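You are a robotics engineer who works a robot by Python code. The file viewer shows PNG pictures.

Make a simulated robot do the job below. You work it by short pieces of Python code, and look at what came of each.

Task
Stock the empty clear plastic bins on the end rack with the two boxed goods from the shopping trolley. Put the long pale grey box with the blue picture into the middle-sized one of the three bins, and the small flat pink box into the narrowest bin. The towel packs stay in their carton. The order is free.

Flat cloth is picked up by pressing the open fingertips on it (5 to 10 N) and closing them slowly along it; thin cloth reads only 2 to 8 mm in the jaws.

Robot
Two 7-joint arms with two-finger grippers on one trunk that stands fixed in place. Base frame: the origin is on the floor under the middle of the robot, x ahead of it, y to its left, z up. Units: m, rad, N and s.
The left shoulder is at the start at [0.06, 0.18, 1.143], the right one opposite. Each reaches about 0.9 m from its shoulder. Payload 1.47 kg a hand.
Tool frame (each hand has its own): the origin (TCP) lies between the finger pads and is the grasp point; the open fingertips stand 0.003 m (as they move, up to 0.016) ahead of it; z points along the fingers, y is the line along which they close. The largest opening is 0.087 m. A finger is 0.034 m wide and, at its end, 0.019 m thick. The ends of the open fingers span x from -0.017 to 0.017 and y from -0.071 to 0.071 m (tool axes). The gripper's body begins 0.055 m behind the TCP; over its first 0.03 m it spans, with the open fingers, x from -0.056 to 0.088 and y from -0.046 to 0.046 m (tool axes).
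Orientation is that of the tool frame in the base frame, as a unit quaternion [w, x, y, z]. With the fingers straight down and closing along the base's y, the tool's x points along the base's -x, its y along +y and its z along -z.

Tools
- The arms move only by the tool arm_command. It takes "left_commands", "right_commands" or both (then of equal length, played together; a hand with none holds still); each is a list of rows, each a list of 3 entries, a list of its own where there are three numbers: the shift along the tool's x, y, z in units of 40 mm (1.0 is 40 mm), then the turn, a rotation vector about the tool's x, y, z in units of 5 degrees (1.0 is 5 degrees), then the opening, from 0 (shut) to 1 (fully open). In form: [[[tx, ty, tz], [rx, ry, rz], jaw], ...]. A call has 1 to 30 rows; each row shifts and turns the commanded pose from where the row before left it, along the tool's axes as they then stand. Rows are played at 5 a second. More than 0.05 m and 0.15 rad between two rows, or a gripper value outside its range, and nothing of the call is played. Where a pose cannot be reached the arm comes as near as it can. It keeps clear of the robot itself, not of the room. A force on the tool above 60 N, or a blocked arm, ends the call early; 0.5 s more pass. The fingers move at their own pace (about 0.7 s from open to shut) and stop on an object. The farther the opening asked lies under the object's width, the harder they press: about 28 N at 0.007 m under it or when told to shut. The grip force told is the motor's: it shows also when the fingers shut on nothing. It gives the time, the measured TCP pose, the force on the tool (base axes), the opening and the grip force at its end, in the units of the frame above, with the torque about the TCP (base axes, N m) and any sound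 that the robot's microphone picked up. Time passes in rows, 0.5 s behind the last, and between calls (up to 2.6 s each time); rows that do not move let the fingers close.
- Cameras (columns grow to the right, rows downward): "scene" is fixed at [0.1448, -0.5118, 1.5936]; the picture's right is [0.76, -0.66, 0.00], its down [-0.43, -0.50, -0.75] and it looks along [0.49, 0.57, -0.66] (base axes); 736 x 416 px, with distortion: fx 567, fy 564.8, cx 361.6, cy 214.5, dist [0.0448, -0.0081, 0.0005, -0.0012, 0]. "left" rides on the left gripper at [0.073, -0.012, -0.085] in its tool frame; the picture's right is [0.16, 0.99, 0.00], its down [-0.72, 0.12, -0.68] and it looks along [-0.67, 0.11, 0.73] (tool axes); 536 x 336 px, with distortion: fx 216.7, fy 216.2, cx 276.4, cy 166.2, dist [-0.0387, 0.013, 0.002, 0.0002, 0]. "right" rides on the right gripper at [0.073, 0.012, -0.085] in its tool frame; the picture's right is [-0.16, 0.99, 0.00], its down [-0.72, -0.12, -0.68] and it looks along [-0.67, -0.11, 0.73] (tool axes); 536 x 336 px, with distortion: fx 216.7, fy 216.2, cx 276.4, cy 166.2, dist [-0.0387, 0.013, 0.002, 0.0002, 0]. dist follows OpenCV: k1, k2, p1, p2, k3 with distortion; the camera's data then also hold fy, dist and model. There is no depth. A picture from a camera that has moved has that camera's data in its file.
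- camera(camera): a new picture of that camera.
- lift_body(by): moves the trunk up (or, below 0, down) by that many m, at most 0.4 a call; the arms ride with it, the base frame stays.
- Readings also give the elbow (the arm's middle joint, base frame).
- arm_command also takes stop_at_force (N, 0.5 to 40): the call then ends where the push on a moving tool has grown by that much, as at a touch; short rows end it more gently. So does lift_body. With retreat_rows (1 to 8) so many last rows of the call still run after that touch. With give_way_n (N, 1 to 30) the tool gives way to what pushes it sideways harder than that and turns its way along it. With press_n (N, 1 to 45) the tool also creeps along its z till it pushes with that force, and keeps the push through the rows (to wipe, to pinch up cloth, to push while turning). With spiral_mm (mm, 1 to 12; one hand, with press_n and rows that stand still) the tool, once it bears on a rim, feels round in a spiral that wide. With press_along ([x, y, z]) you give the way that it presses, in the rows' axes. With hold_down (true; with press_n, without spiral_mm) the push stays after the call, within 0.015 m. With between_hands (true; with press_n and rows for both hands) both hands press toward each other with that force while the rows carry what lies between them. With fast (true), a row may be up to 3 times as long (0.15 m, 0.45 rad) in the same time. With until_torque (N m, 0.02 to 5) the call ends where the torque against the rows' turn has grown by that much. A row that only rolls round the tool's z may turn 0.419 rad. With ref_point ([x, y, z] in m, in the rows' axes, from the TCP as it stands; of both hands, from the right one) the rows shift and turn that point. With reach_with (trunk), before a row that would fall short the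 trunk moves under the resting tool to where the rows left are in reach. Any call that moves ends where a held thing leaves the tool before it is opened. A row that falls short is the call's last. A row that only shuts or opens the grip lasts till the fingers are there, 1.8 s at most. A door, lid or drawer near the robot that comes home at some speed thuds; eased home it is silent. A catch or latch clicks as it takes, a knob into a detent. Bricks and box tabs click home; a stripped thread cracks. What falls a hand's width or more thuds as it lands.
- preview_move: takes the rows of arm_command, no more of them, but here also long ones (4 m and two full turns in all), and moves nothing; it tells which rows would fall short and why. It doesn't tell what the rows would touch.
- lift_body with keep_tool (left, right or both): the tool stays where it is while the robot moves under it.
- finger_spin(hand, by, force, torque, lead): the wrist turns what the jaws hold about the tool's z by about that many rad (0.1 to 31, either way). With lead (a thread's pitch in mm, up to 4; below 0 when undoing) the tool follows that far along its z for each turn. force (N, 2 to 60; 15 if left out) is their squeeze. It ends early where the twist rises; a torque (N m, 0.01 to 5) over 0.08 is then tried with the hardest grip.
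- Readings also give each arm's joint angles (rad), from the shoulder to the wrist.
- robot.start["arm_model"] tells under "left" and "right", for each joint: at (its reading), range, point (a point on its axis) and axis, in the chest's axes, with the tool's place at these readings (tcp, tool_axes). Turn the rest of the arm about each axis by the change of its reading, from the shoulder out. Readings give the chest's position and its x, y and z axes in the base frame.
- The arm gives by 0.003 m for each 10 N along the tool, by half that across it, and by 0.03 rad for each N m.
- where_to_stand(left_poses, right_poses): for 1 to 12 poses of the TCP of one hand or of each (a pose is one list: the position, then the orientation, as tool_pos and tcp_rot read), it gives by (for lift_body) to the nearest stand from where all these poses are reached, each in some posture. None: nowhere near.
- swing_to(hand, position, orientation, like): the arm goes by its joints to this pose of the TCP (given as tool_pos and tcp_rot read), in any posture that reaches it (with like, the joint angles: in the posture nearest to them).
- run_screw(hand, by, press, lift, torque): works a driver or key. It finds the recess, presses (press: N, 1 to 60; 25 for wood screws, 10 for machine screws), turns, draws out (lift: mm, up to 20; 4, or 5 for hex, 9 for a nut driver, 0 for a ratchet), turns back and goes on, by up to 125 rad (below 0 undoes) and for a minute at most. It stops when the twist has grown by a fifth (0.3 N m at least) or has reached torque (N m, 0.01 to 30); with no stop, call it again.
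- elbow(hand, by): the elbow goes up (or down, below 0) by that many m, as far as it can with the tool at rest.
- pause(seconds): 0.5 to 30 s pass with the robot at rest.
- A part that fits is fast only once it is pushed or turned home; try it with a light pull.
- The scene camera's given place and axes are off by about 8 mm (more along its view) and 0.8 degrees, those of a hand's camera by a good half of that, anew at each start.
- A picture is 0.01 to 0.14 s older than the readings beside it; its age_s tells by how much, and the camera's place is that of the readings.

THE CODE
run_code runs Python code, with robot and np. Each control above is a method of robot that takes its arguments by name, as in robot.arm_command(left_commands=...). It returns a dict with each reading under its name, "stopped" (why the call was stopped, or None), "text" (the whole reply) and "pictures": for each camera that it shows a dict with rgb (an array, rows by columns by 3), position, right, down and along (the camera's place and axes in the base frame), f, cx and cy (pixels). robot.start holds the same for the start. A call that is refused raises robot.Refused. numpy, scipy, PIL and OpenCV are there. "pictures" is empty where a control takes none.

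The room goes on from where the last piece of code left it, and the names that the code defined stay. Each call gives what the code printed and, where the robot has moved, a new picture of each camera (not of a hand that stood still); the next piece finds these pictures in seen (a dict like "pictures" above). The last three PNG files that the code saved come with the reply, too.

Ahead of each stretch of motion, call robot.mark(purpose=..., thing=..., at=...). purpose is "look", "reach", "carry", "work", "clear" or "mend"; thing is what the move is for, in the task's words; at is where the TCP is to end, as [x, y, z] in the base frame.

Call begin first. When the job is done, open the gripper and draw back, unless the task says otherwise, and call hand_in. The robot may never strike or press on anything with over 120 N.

Request:
begin()

```text
The code runs in /workdir/runs/start0.
clock: 0.0
left_tool_pos: [0.4356, 0.2904, 1.3212]
left_tcp_rot: [0.0, -0.001, 1.0, 0.0]
left_wrist_force: [0.3, -0.4, -0.3]
left_moment: [0.02, 0.0, 0.01]
left_grip_width: 0.0869
left_grasp_force: 0.1
left_joint angles: [-0.054, 0.003, 0.007, 1.614, -0.349, 1.548, 0.072]
left_elbow: [0.0969, 0.3042, 1.4852]
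right_tool_pos: [0.3906, -0.0418, 1.2871]
right_tcp_rot: [-0.001, -0.001, 1.0, 0.0]
right_wrist_force: [-0.3, 0.2, -0.5]
right_moment: [0.0, 0.02, 0.03]
right_grip_width: 0.0869
right_grasp_force: 0.0
right_joint angles: [-0.524, 0.133, 0.124, 1.808, -0.297, 1.426, 0.726]
right_elbow: [0.1292, -0.257, 1.4953]
trunk travel left (down, up): [-0.143, 0.087]
chest position: [0.0305, 0.0004, 1.1433]
chest axes: [[1.0, 0.0004, 0.0], [-0.0004, 1.0, 0.0], [0.0, 0.0, 1.0]]
at 0 s; pictures: scene, right, left
```

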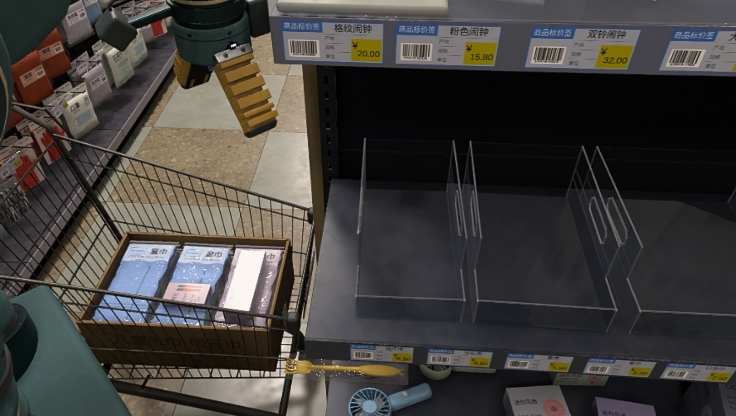

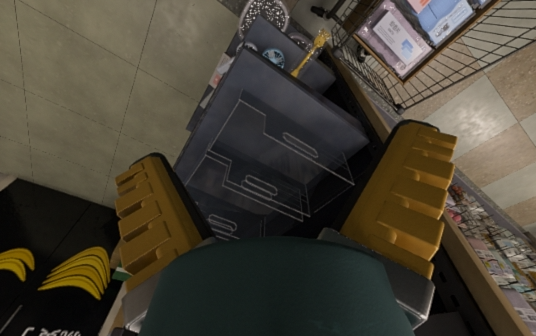

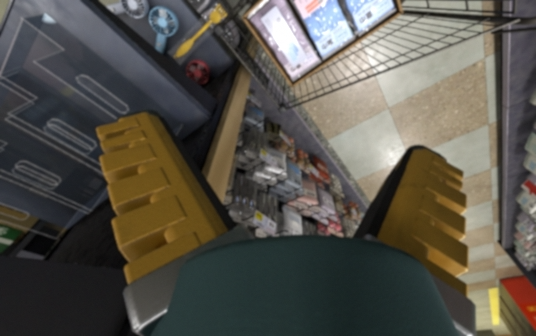

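```python
import cv2, json
from PIL import Image
print(robot.start.keys())
for k,v in robot.start.items():
    if k not in('pictures','text'): print(k, v)
P0=robot.start['pictures']
for k,p in P0.items():
    print(k,{a:b for a,b in p.items() if a!='rgb'}, p['rgb'].shape)
def save(rgb,name,box=None,s=2):
    im=Image.fromarray(rgb)
    if box: im=im.crop(box)
    im=im.resize((int(im.width*s),int(im.height*s)),Image.LANCZOS); im.save(name)
save(P0['scene']['rgb'],'scene.png',s=2.5)
save(P0['right']['rgb'],'right.png',s=3)
save(P0['left']['rgb'],'left.png',s=3)
```

```text
dict_keys(['stopped', 'text', 'clock', 'left_tool_pos', 'left_tcp_rot', 'left_wrist_force', 'left_moment', 'left_grip_width', 'left_grasp_force', 'left_joint angles', 'left_elbow', 'right_tool_pos', 'right_tcp_rot', 'right_wrist_force', 'right_moment', 'right_grip_width', 'right_grasp_force', 'right_joint angles', 'right_elbow', 'trunk travel left (down, up)', 'chest position', 'chest axes', 'pictures', 'arm_model'])
stopped None
clock 0.0
left_tool_pos [0.4356, 0.2904, 1.3212]
left_tcp_rot [0.0, -0.001, 1.0, 0.0]
left_wrist_force [0.3, -0.4, -0.3]
left_moment [0.02, 0.0, 0.01]
left_grip_width 0.0869
left_grasp_force 0.1
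left_joint angles [-0.054, 0.003, 0.007, 1.614, -0.349, 1.548, 0.072]
left_elbow [0.0969, 0.3042, 1.4852]
right_tool_pos [0.3906, -0.0418, 1.2871]
right_tcp_rot [-0.001, -0.001, 1.0, 0.0]
right_wrist_force [-0.3, 0.2, -0.5]
right_moment [0.0, 0.02, 0.03]
right_grip_width 0.0869
right_grasp_force 0.0
right_joint angles [-0.524, 0.133, 0.124, 1.808, -0.297, 1.426, 0.726]
right_elbow [0.1292, -0.257, 1.4953]
trunk travel left (down, up) [-0.143, 0.087]
chest position [0.0305, 0.0004, 1.1433]
chest axes [[1.0, 0.0004, 0.0], [-0.0004, 1.0, 0.0], [0.0, 0.0, 1.0]]
arm_model {'left': {'at': [-0.05323, 0.00349, 0.00611, 1.61373, -0.34941, 1.54776, 0.07226], 'range': [[-2.25147, 2.25147], [-1.46608, 2.05949], [-2.56563, 2.56563], [0.03491, 2.56563], [-2.86234, 2.86234], [-2.00713, 2.00713], [-3.00197, 3.00197]], 'point': [[0.03, 0.1229, -0.1556], [0.03, 0.1797, 0.0], [0.0304, 0.2171, 0.1026], [0.0687, 0.3023, 0.3426], [0.1777, 0.3074, 0.3754], [0.4055, 0.291, 0.3701], [0.4055, 0.291, 0.3001]], 'axis': [[0.0, 0.3429, 0.9394], [0.0533, 0.938, -0.3424], [-0.0035, -0.3427, -0.9394], [0.0594, 0.9377, -0.3423], [-0.9972, 0.0716, 0.0231], [0.0716, 0.9974, 0.0], [0.0, 0.0, 1.0]], 'slides': [False, False, False, False, False, False, False], 'tcp': [0.4055, 0.291, 0.1777], 'tool_axes': [[-1.0, -0.0005, 0.0], [-0.0005, 1.0, 0.0], [0.0, 0.0, -1.0]]}, 'right': {'at': [-0.5243, 0.13265, 0.12462, 1.80886, -0.29601, 1.42558, 0.72536], 'range': [[-2.25147, 2.25147], [-1.46608, 2.05949], [-2.56563, 2.56563], [0.03491, 2.56563], [-2.86234, 2.86234], [-2.00713, 2.00713], [-3.00197, 3.00197]], 'point': [[0.03, -0.1229, -0.1556], [0.03, -0.1797, 0.0], [0.0425, -0.21, 0.1042], [0.1013, -0.258, 0.3503], [0.192, -0.1921, 0.3702], [0.3611, -0.042, 0.3372], [0.3611, -0.042, 0.2672]], 'axis': [[0.0, 0.3429,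 -0.9394], [-0.5005, 0.8132, 0.2969], [0.1145, -0.2777, 0.9538], [-0.6033, 0.7434, 0.2888], [0.7401, 0.6568, -0.1447], [-0.6638, 0.7479, 0.0003], [-0.0002, 0.0002, -1.0]], 'slides': [False, False, False, False, False, False, False], 'tcp': [0.361, -0.042, 0.1448], 'tool_axes': [[-1.0, -0.0005, 0.0002], [-0.0005, 1.0, 0.0002], [-0.0002, 0.0002, -1.0]]}}
scene {'position': array([ 0.1448, -0.5118,  1.5936]), 'right': array([ 0.755 , -0.6557,  0.    ]), 'down': array([-0.432 , -0.4975, -0.7523]), 'along': array([ 0.4932,  0.568 , -0.6589]), 'f': 567.0, 'cx': 361.6, 'cy': 214.5, 'fy': 564.8, 'dist': array([ 0.0448, -0.0081,  0.0005, -0.0012,  0.    ]), 'model': 'radial', 'age_s': 0.02} (416, 736, 3)
right {'position': array([ 0.3176, -0.0306,  1.3722]), 'right': array([1.547e-01, 9.880e-01, 8.000e-04]), 'down': array([ 0.7246, -0.1141,  0.6797]), 'along': array([ 0.6716, -0.1045, -0.7335]), 'f': 216.7, 'cx': 276.4, 'cy': 166.2, 'fy': 216.2, 'dist': array([-0.0387,  0.013 ,  0.002 ,  0.0002,  0.    ]), 'model': 'radial', 'age_s': 0.049} (336, 536, 3)
left {'position': array([0.3628, 0.2783, 1.4075]), 'right': array([-1.590e-01,  9.873e-01,  2.000e-04]), 'down': array([0.7236, 0.1163, 0.6803]), 'along': array([ 0.6716,  0.1084, -0.7329]), 'f': 216.7, 'cx': 276.4, 'cy': 166.2, 'fy': 216.2, 'dist': array([-0.0387,  0.013 ,  0.002 ,  0.0002,  0.    ]), 'model': 'radial', 'age_s': 0.037} (336, 536, 3)
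at 0 s; pictures: scene.png, right.png, left.png
```

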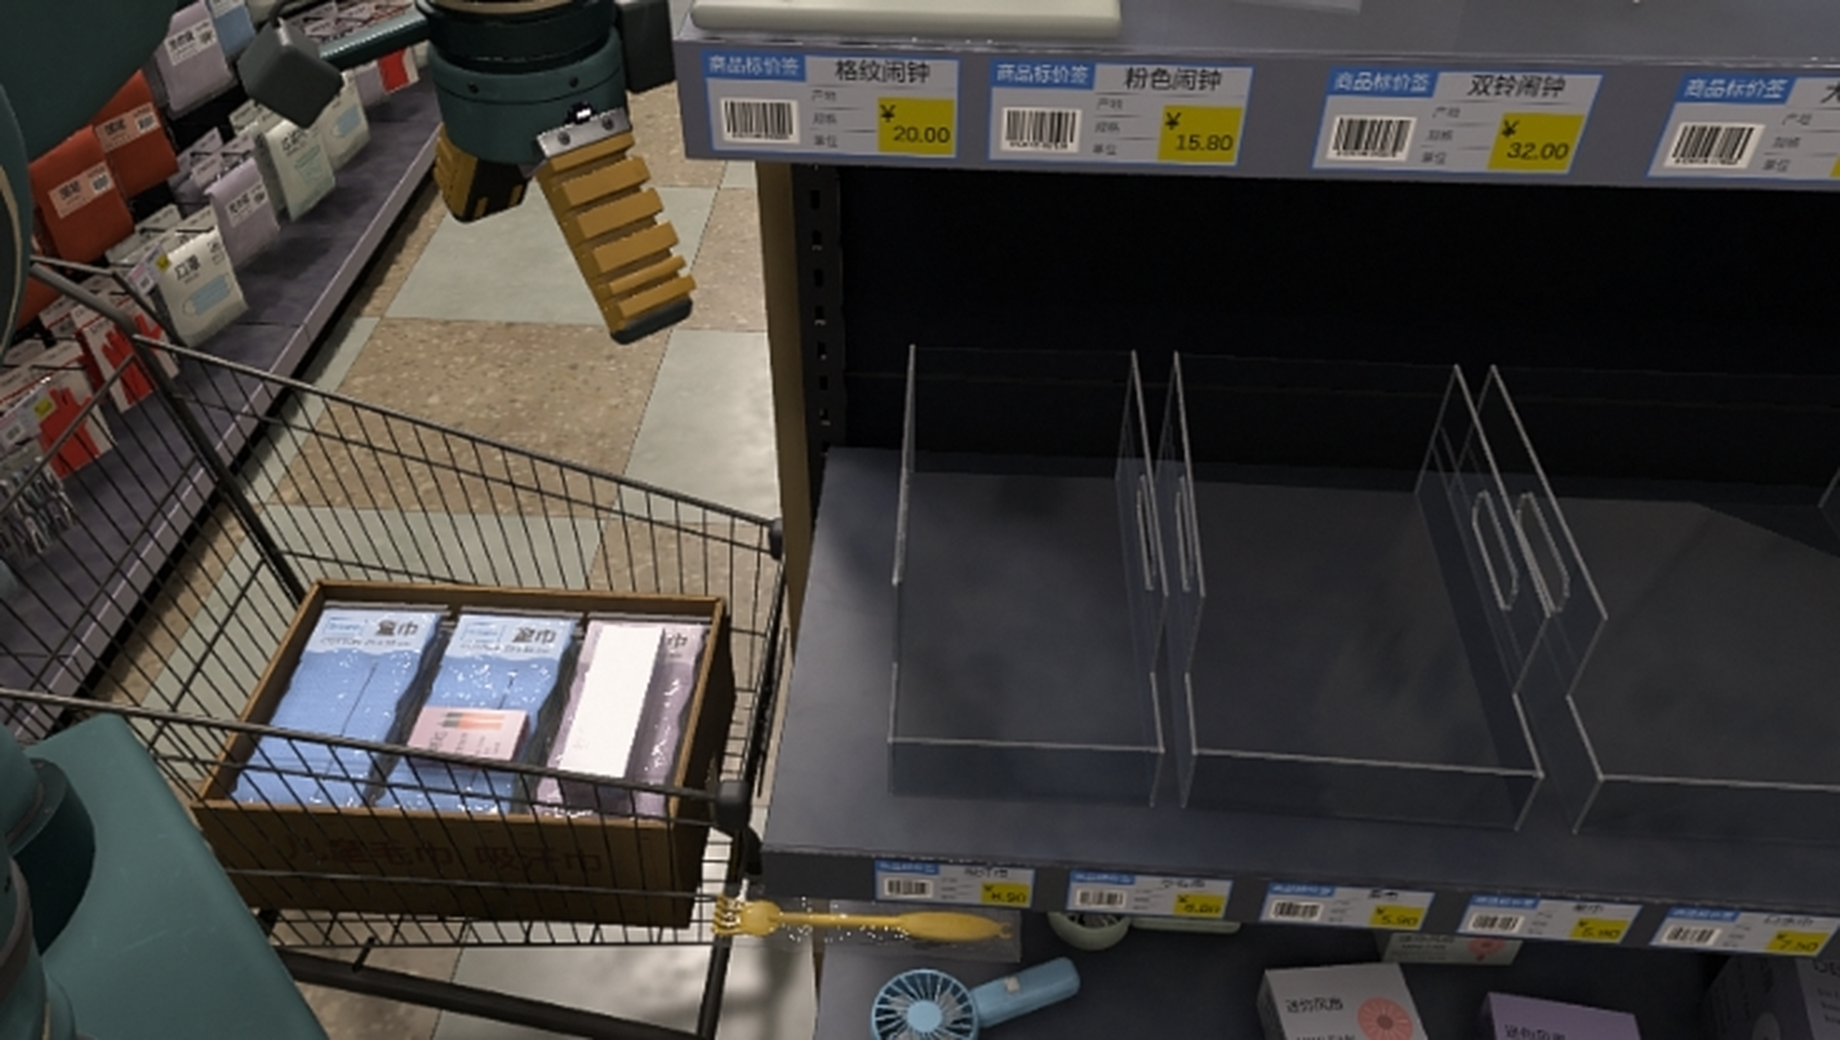

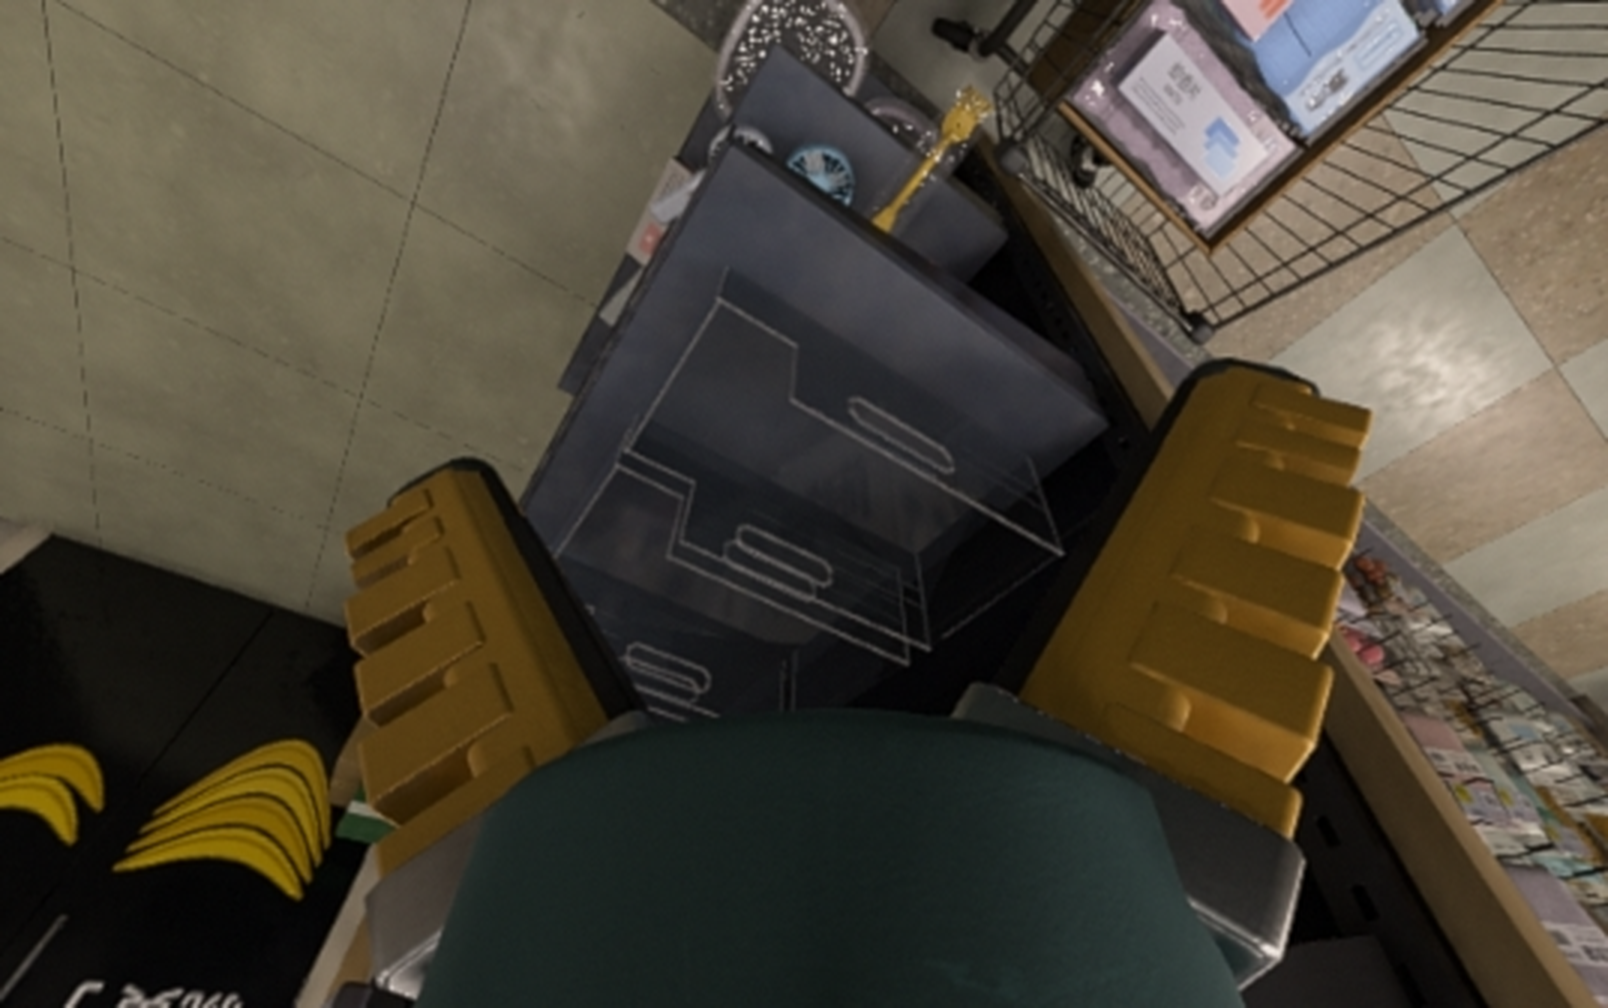

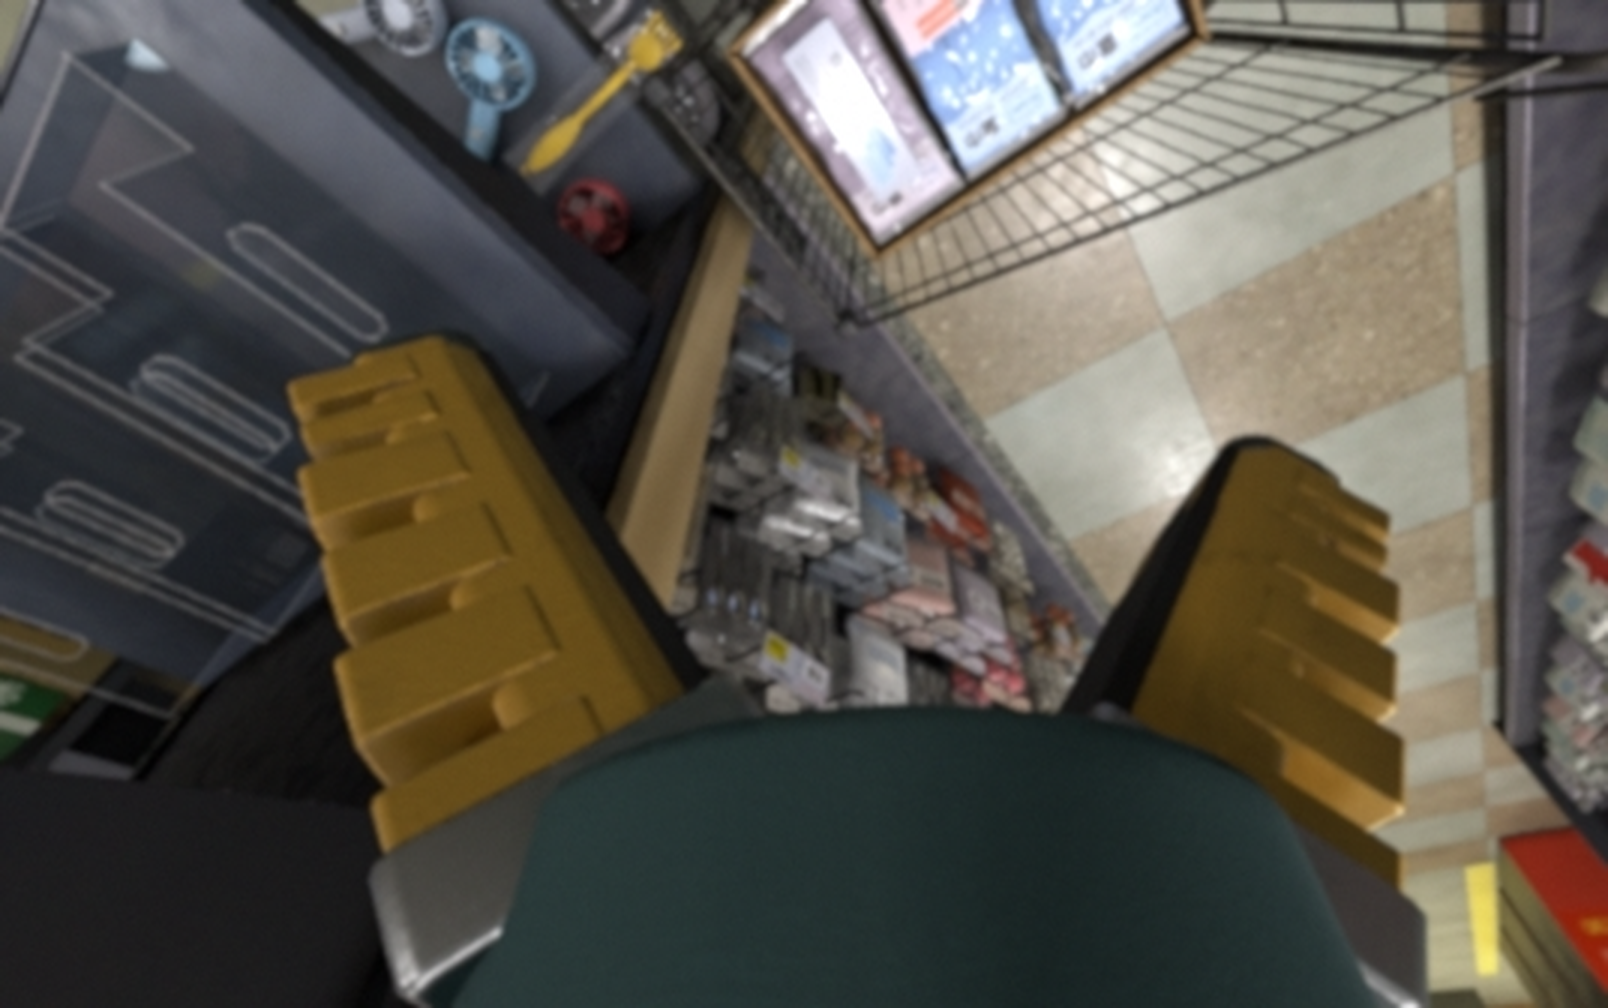

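```python
from PIL import ImageDraw
def grid(rgb,name,box,s,step=10,gamma=1.0):
    a=(255*(rgb/255.)**gamma).astype(np.uint8)
    im=Image.fromarray(a).crop(box); im=im.resize((im.width*s,im.height*s),Image.BICUBIC)
    d=ImageDraw.Draw(im)
    for x in range((box[0]//step+1)*step,box[2],step):
        X=(x-box[0]+.5)*s; d.line([(X,0),(X,6)],fill=(255,255,0)); d.text((X+2,6),str(x),fill=(255,255,0))
    for y in range((box[1]//step+1)*step,box[3],step):
        Y=(y-box[1]+.5)*s; d.line([(0,Y),(6,Y)],fill=(255,255,0)); d.text((8,Y-5),str(y),fill=(255,255,0))
    im.save(name)
def ray(p,uv):
    K=np.array([[p['f'],0,p['cx']],[0,p['fy'],p['cy']],[0,0,1.]])
    x,y=cv2.undistortPoints(np.array([[uv]],float),K,np.array(p['dist'],float))[0,0]
    d=np.array(p['right'])*x+np.array(p['down'])*y+np.array(p['along'])
    return np.array(p['position']),d/np.linalg.norm(d)
def proj(p,X):
    X=np.atleast_2d(np.array(X,float))-np.array(p['position'])
    c=np.stack([X@np.array(p['right']),X@np.array(p['down']),X@np.array(p['along'])],1)
    K=np.array([[p['f'],0,p['cx']],[0,p['fy'],p['cy']],[0,0,1.]])
    return cv2.projectPoints(c,np.zeros(3),np.zeros(3),K,np.array(p['dist'],float))[0][:,0]
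def tri(obs):
    A=np.zeros((3,3));b=np.zeros(3)
    for p,uv in obs:
        o,d=ray(p,uv);M=np.eye(3)-np.outer(d,d);A+=M;b+=M@o
    X=np.linalg.solve(A,b)
    return X,[np.round(proj(p,X)[0]-np.array(uv),1) for p,uv in obs]
def onz(p,uv,z):
    o,d=ray(p,uv);return o+d*(z-o[2])/d[2]
np.set_printoptions(precision=4,suppress=True)
grid(P0['scene']['rgb'],'a.png',(140,225,320,345),8,gamma=1.3)
grid(P0['right']['rgb'],'b.png',(340,0,480,100),10)
grid(P0['left']['rgb'],'c.png',(230,0,370,100),10,gamma=1.5)
```

```text
at 0 s; pictures: a.png, b.png, c.png
```

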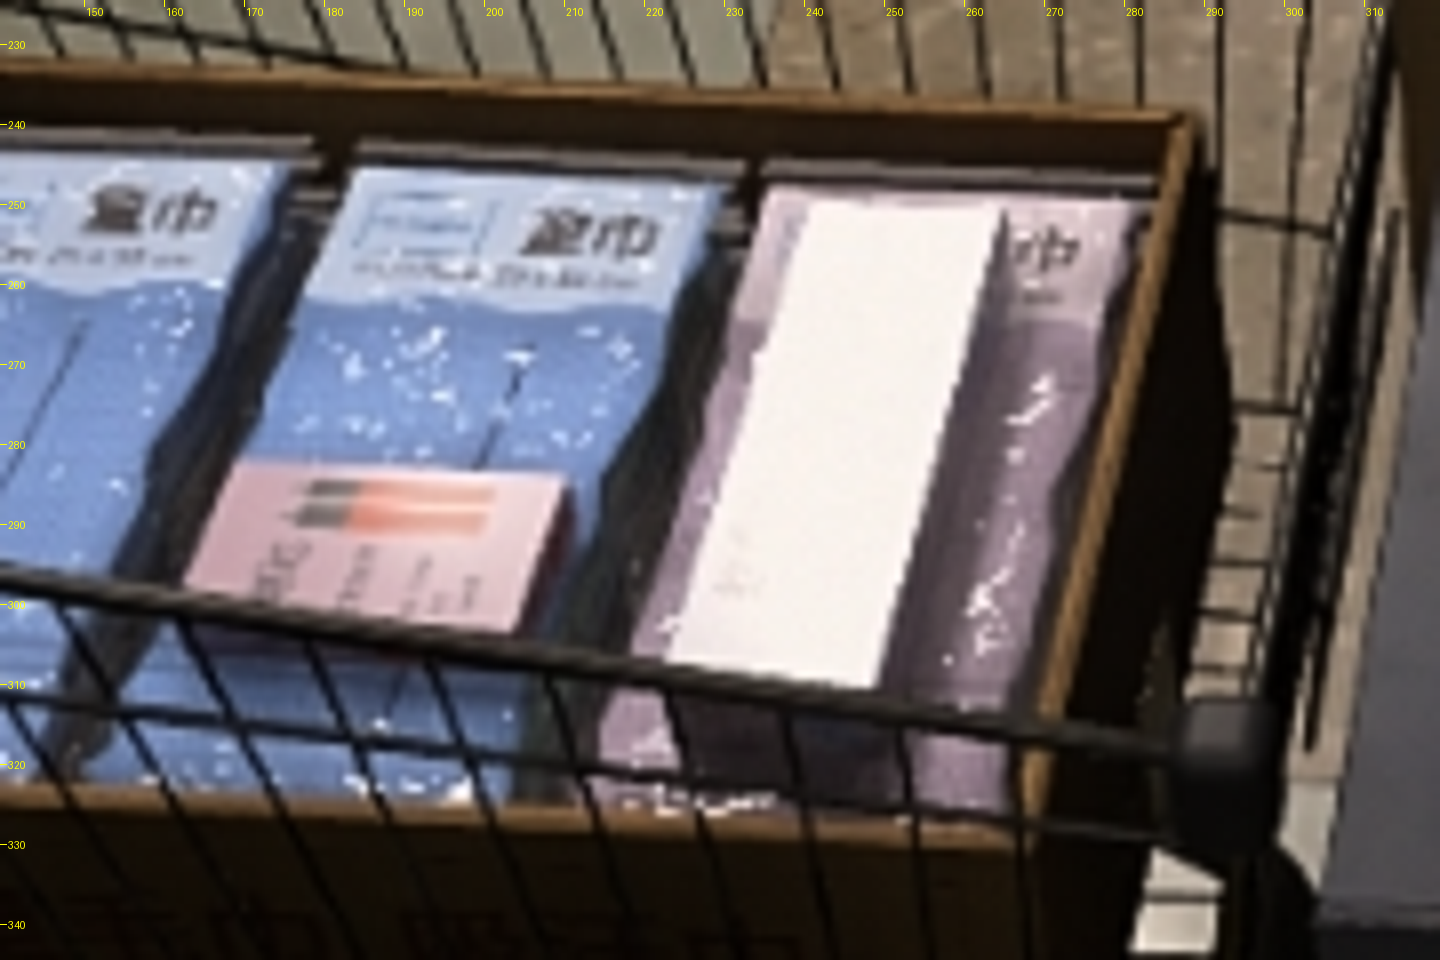

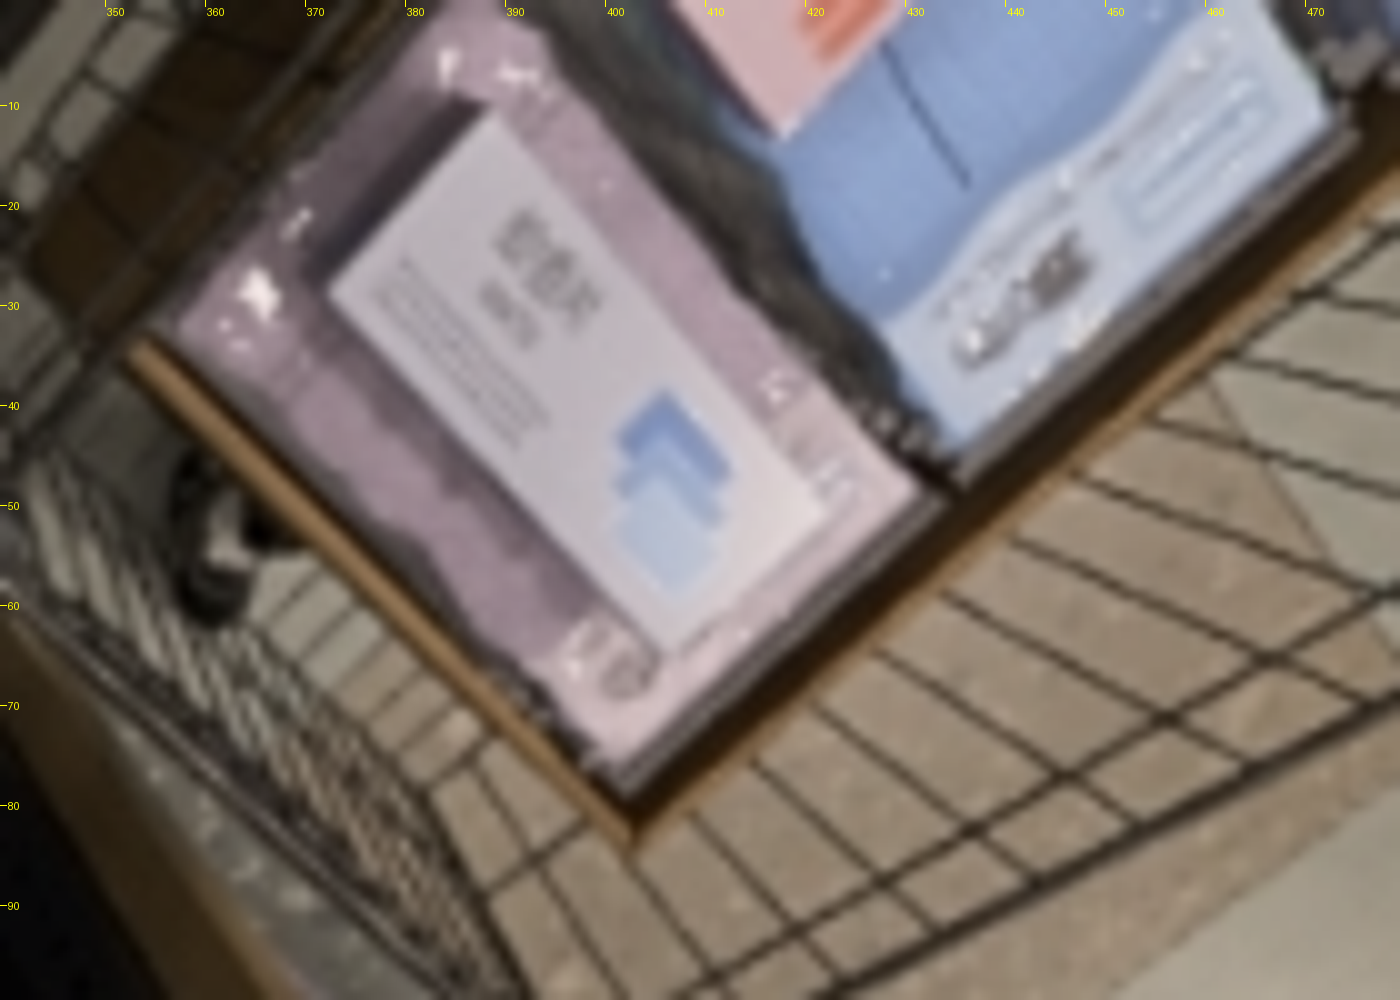

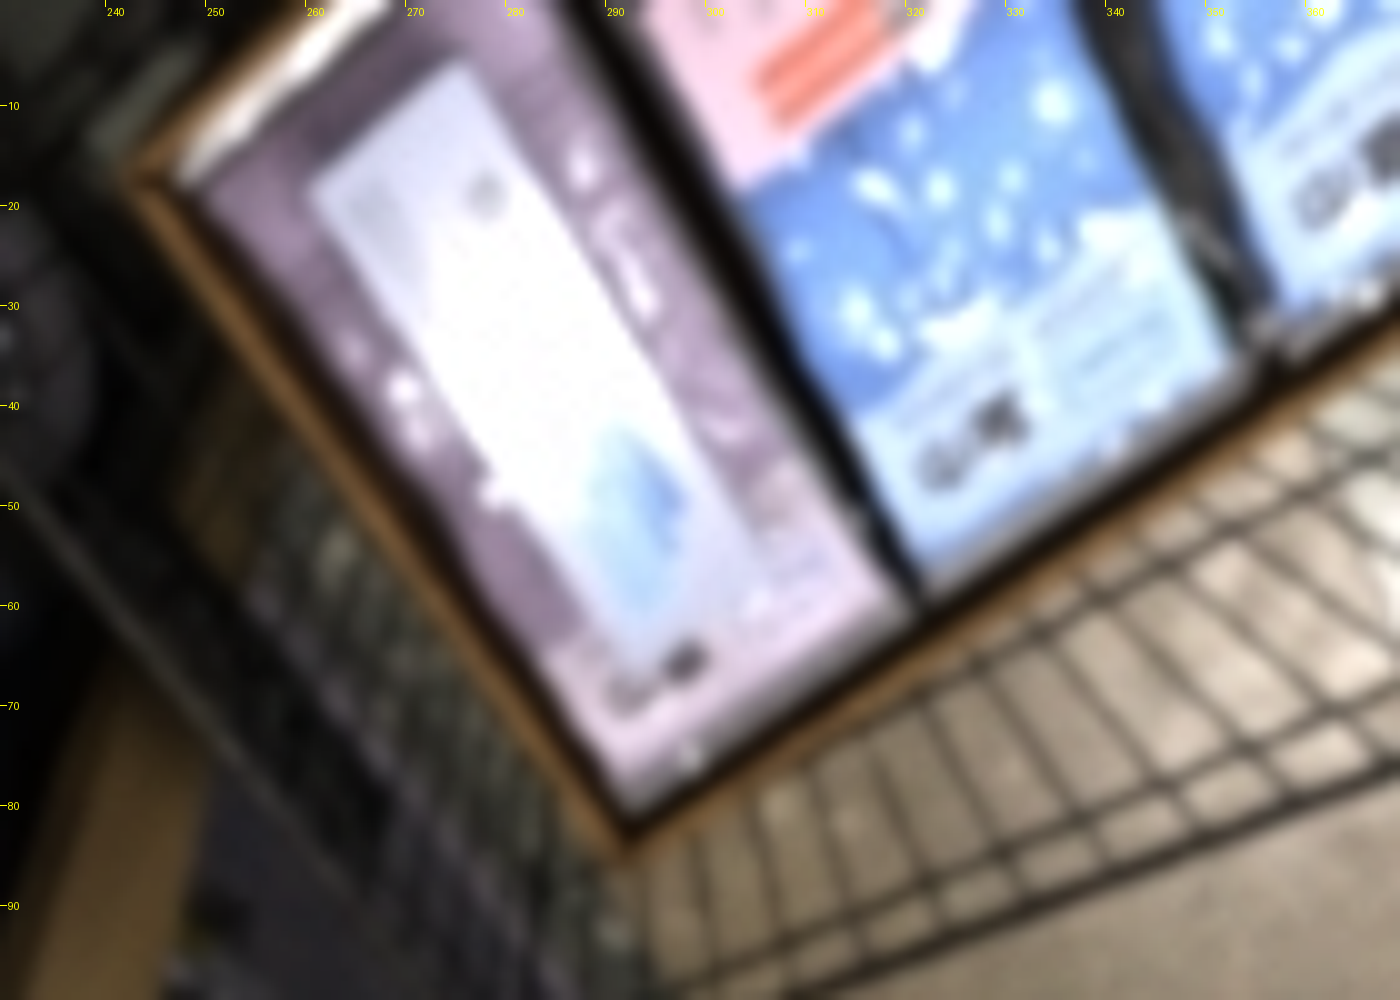

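```python
S,R_,L_=P0['scene'],P0['right'],P0['left']
def g(box,s): return lambda x,y:(box[0]+x/s-.5,box[1]+y/s-.5)
a=g((140,225),8);b=g((340,0),10);c=g((230,0),10)
s_=g((0,0),2.5);h=g((0,0),3)
pts={
'grey far-left':[(S,a(808,201)),(R_,b(826,513))],
'grey far-right':[(S,a(1003,205)),(R_,b(668,655)),(L_,c(632,685))],
'grey near-right':[(S,a(875,690)),(R_,b(328,292)),(L_,c(306,190))],
'grey near-left':[(S,a(660,675)),(R_,b(490,108)),(L_,c(460,60))],
'pink far-right':[(S,a(567,476)),(R_,b(783,140)),(L_,c(738,195))],
'carton far-right':[(S,a(1188,115)),(R_,b(635,845)),(L_,c(628,860))],
'carton near-right':[(S,a(1025,845)),(R_,b(125,345)),(L_,c(130,180))],
'mid towel far-right':[(S,a(728,186)),(R_,b(955,460)),(L_,c(925,575))],
'mid towel far-left':[(S,a(356,170)),(R_,b(1335,112)),(L_,c(1238,352))],
'carton far-left':[(S,s_(317,583)),(L_,h(1205,35))],
'shelf FL':[(S,s_(765,852)),(R_,h(733,145))],
'shelf BL':[(S,s_(829,447)),(R_,h(1108,425)),(L_,h(632,357))],
'bin1 FL top':[(S,s_(891,740)),(R_,h(722,297)),(L_,h(68,55))],
'bin1 FR top':[(S,s_(1162,750)),(R_,h(625,452)),(L_,h(2,232))],
'bin1 BL top':[(S,s_(912,346)),(R_,h(1063,552))],
'bin1 BR top':[(S,s_(1134,351)),(R_,h(930,648))],
'bin2 BL top':[(S,s_(1176,353)),(R_,h(908,663))],
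'bin2 FL top':[(S,s_(1195,753)),(R_,h(620,464))],
'bin1 L step top':[(S,s_(896,583)),(R_,h(793,399)),(L_,h(103,186))],
'bin1 L step low':[(S,s_(896,665)),(R_,h(796,347)),(L_,h(190,148))],
'trolley far corner':[(S,s_(777,530)),(R_,h(1200,328)),(L_,h(848,318))],
'trolley near corner':[(S,s_(733,797)),(R_,h(1012,160))],
}
T={}
for k,o in pts.items():
    X,e=tri(o);T[k]=X;print(k,X,e)
grid(S['rgb'],'a.png',(300,120,736,380),4,step=20,gamma=.6)
grid(R_['rgb'],'b.png',(160,30,400,250),6,gamma=.6)
grid(L_['rgb'],'c.png',(0,0,260,336),4,step=20,gamma=.6)
```

```text
grey far-left [0.554  0.3783 0.6655] [array([ 2.7, -1.3]), array([ 0.9, -2.5])]
grey far-right [0.6101 0.3716 0.6237] [array([2.2, 1.2]), array([ 3.4, -1.6]), array([-1.2,  0.3])]
grey near-right [0.4832 0.2433 0.6193] [array([2.5, 0.5]), array([ 2.8, -3. ]), array([-1.2,  1. ])]
grey near-left [0.4423 0.2847 0.6197] [array([2.9, 0.7]), array([ 3.5, -3.3]), array([-1.2,  0.8])]
pink far-right [0.4641 0.3765 0.6078] [array([2.9, 0.5]), array([ 3.5, -3.5]), array([-1.1,  0.8])]
carton far-right [0.6835 0.3853 0.6043] [array([1.4, 1.5]), array([ 3.2, -1.9]), array([-1.5,  1.3])]
carton near-right [0.4924 0.1878 0.5997] [array([ 2.6, -0. ]), array([ 2.2, -3.3]), array([-1. ,  1.2])]
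mid towel far-right [0.57   0.4718 0.5846] [array([2.5, 0.8]), array([ 3.8, -3. ]), array([-1.3,  1. ])]
mid towel far-left [0.4853 0.5551 0.584 ] [array([2.3, 1. ]), array([ 4.8, -3.9]), array([-1.5,  1.4])]
carton far-left [0.3891 0.6696 0.6115] [array([ 0.6, -0.1]), array([ 0.4, -0.5])]
shelf FL [ 0.405  -0.1025  0.9458] [array([ 4.2, -2.6]), array([-0. , -4.2])]
shelf BL [0.6582 0.1564 0.9435] [array([3.5, 1.5]), array([ 4.9, -1.9]), array([-2.4,  0.3])]
bin1 FL top [ 0.4802 -0.1201  0.995 ] [array([ 3. , -1.1]), array([ 1.6, -2. ]), array([-2.3, -1.2])]
bin1 FR top [ 0.5885 -0.2222  0.995 ] [array([ 3.3, -1.6]), array([ 2. , -1.1]), array([-3. , -2.1])]
bin1 BL top [0.6594 0.0743 1.0771] [array([-0.1,  0.2]), array([0.1, 0.1])]
bin1 BR top [ 0.7708 -0.0194  1.0699] [array([-0.4,  1.1]), array([0.2, 0.7])]
bin2 BL top [ 0.7904 -0.0387  1.0694] [array([-0.4,  1.1]), array([0.2, 0.7])]
bin2 FL top [ 0.5971 -0.2342  0.9963] [array([ 1.1, -1.5]), array([-0.2, -1.1])]
bin1 L step top [ 0.5201 -0.0789  1.0591] [array([ 3.3, -0.4]), array([ 2.8, -1.6]), array([-3.5, -1.7])]
bin1 L step low [ 0.5194 -0.0801  0.9961] [array([ 3.5, -1. ]), array([ 2.3, -2.6]), array([-2.5, -0.6])]
trolley far corner [0.7332 0.3516 0.6869] [array([1.1, 2.3]), array([ 3.9, -2.2]), array([-2.1,  2.1])]
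trolley near corner [0.5155 0.1164 0.6934] [array([ 2.6, -1.6]), array([ 0.4, -2.3])]
at 0 s; pictures: a.png, b.png, c.png
```

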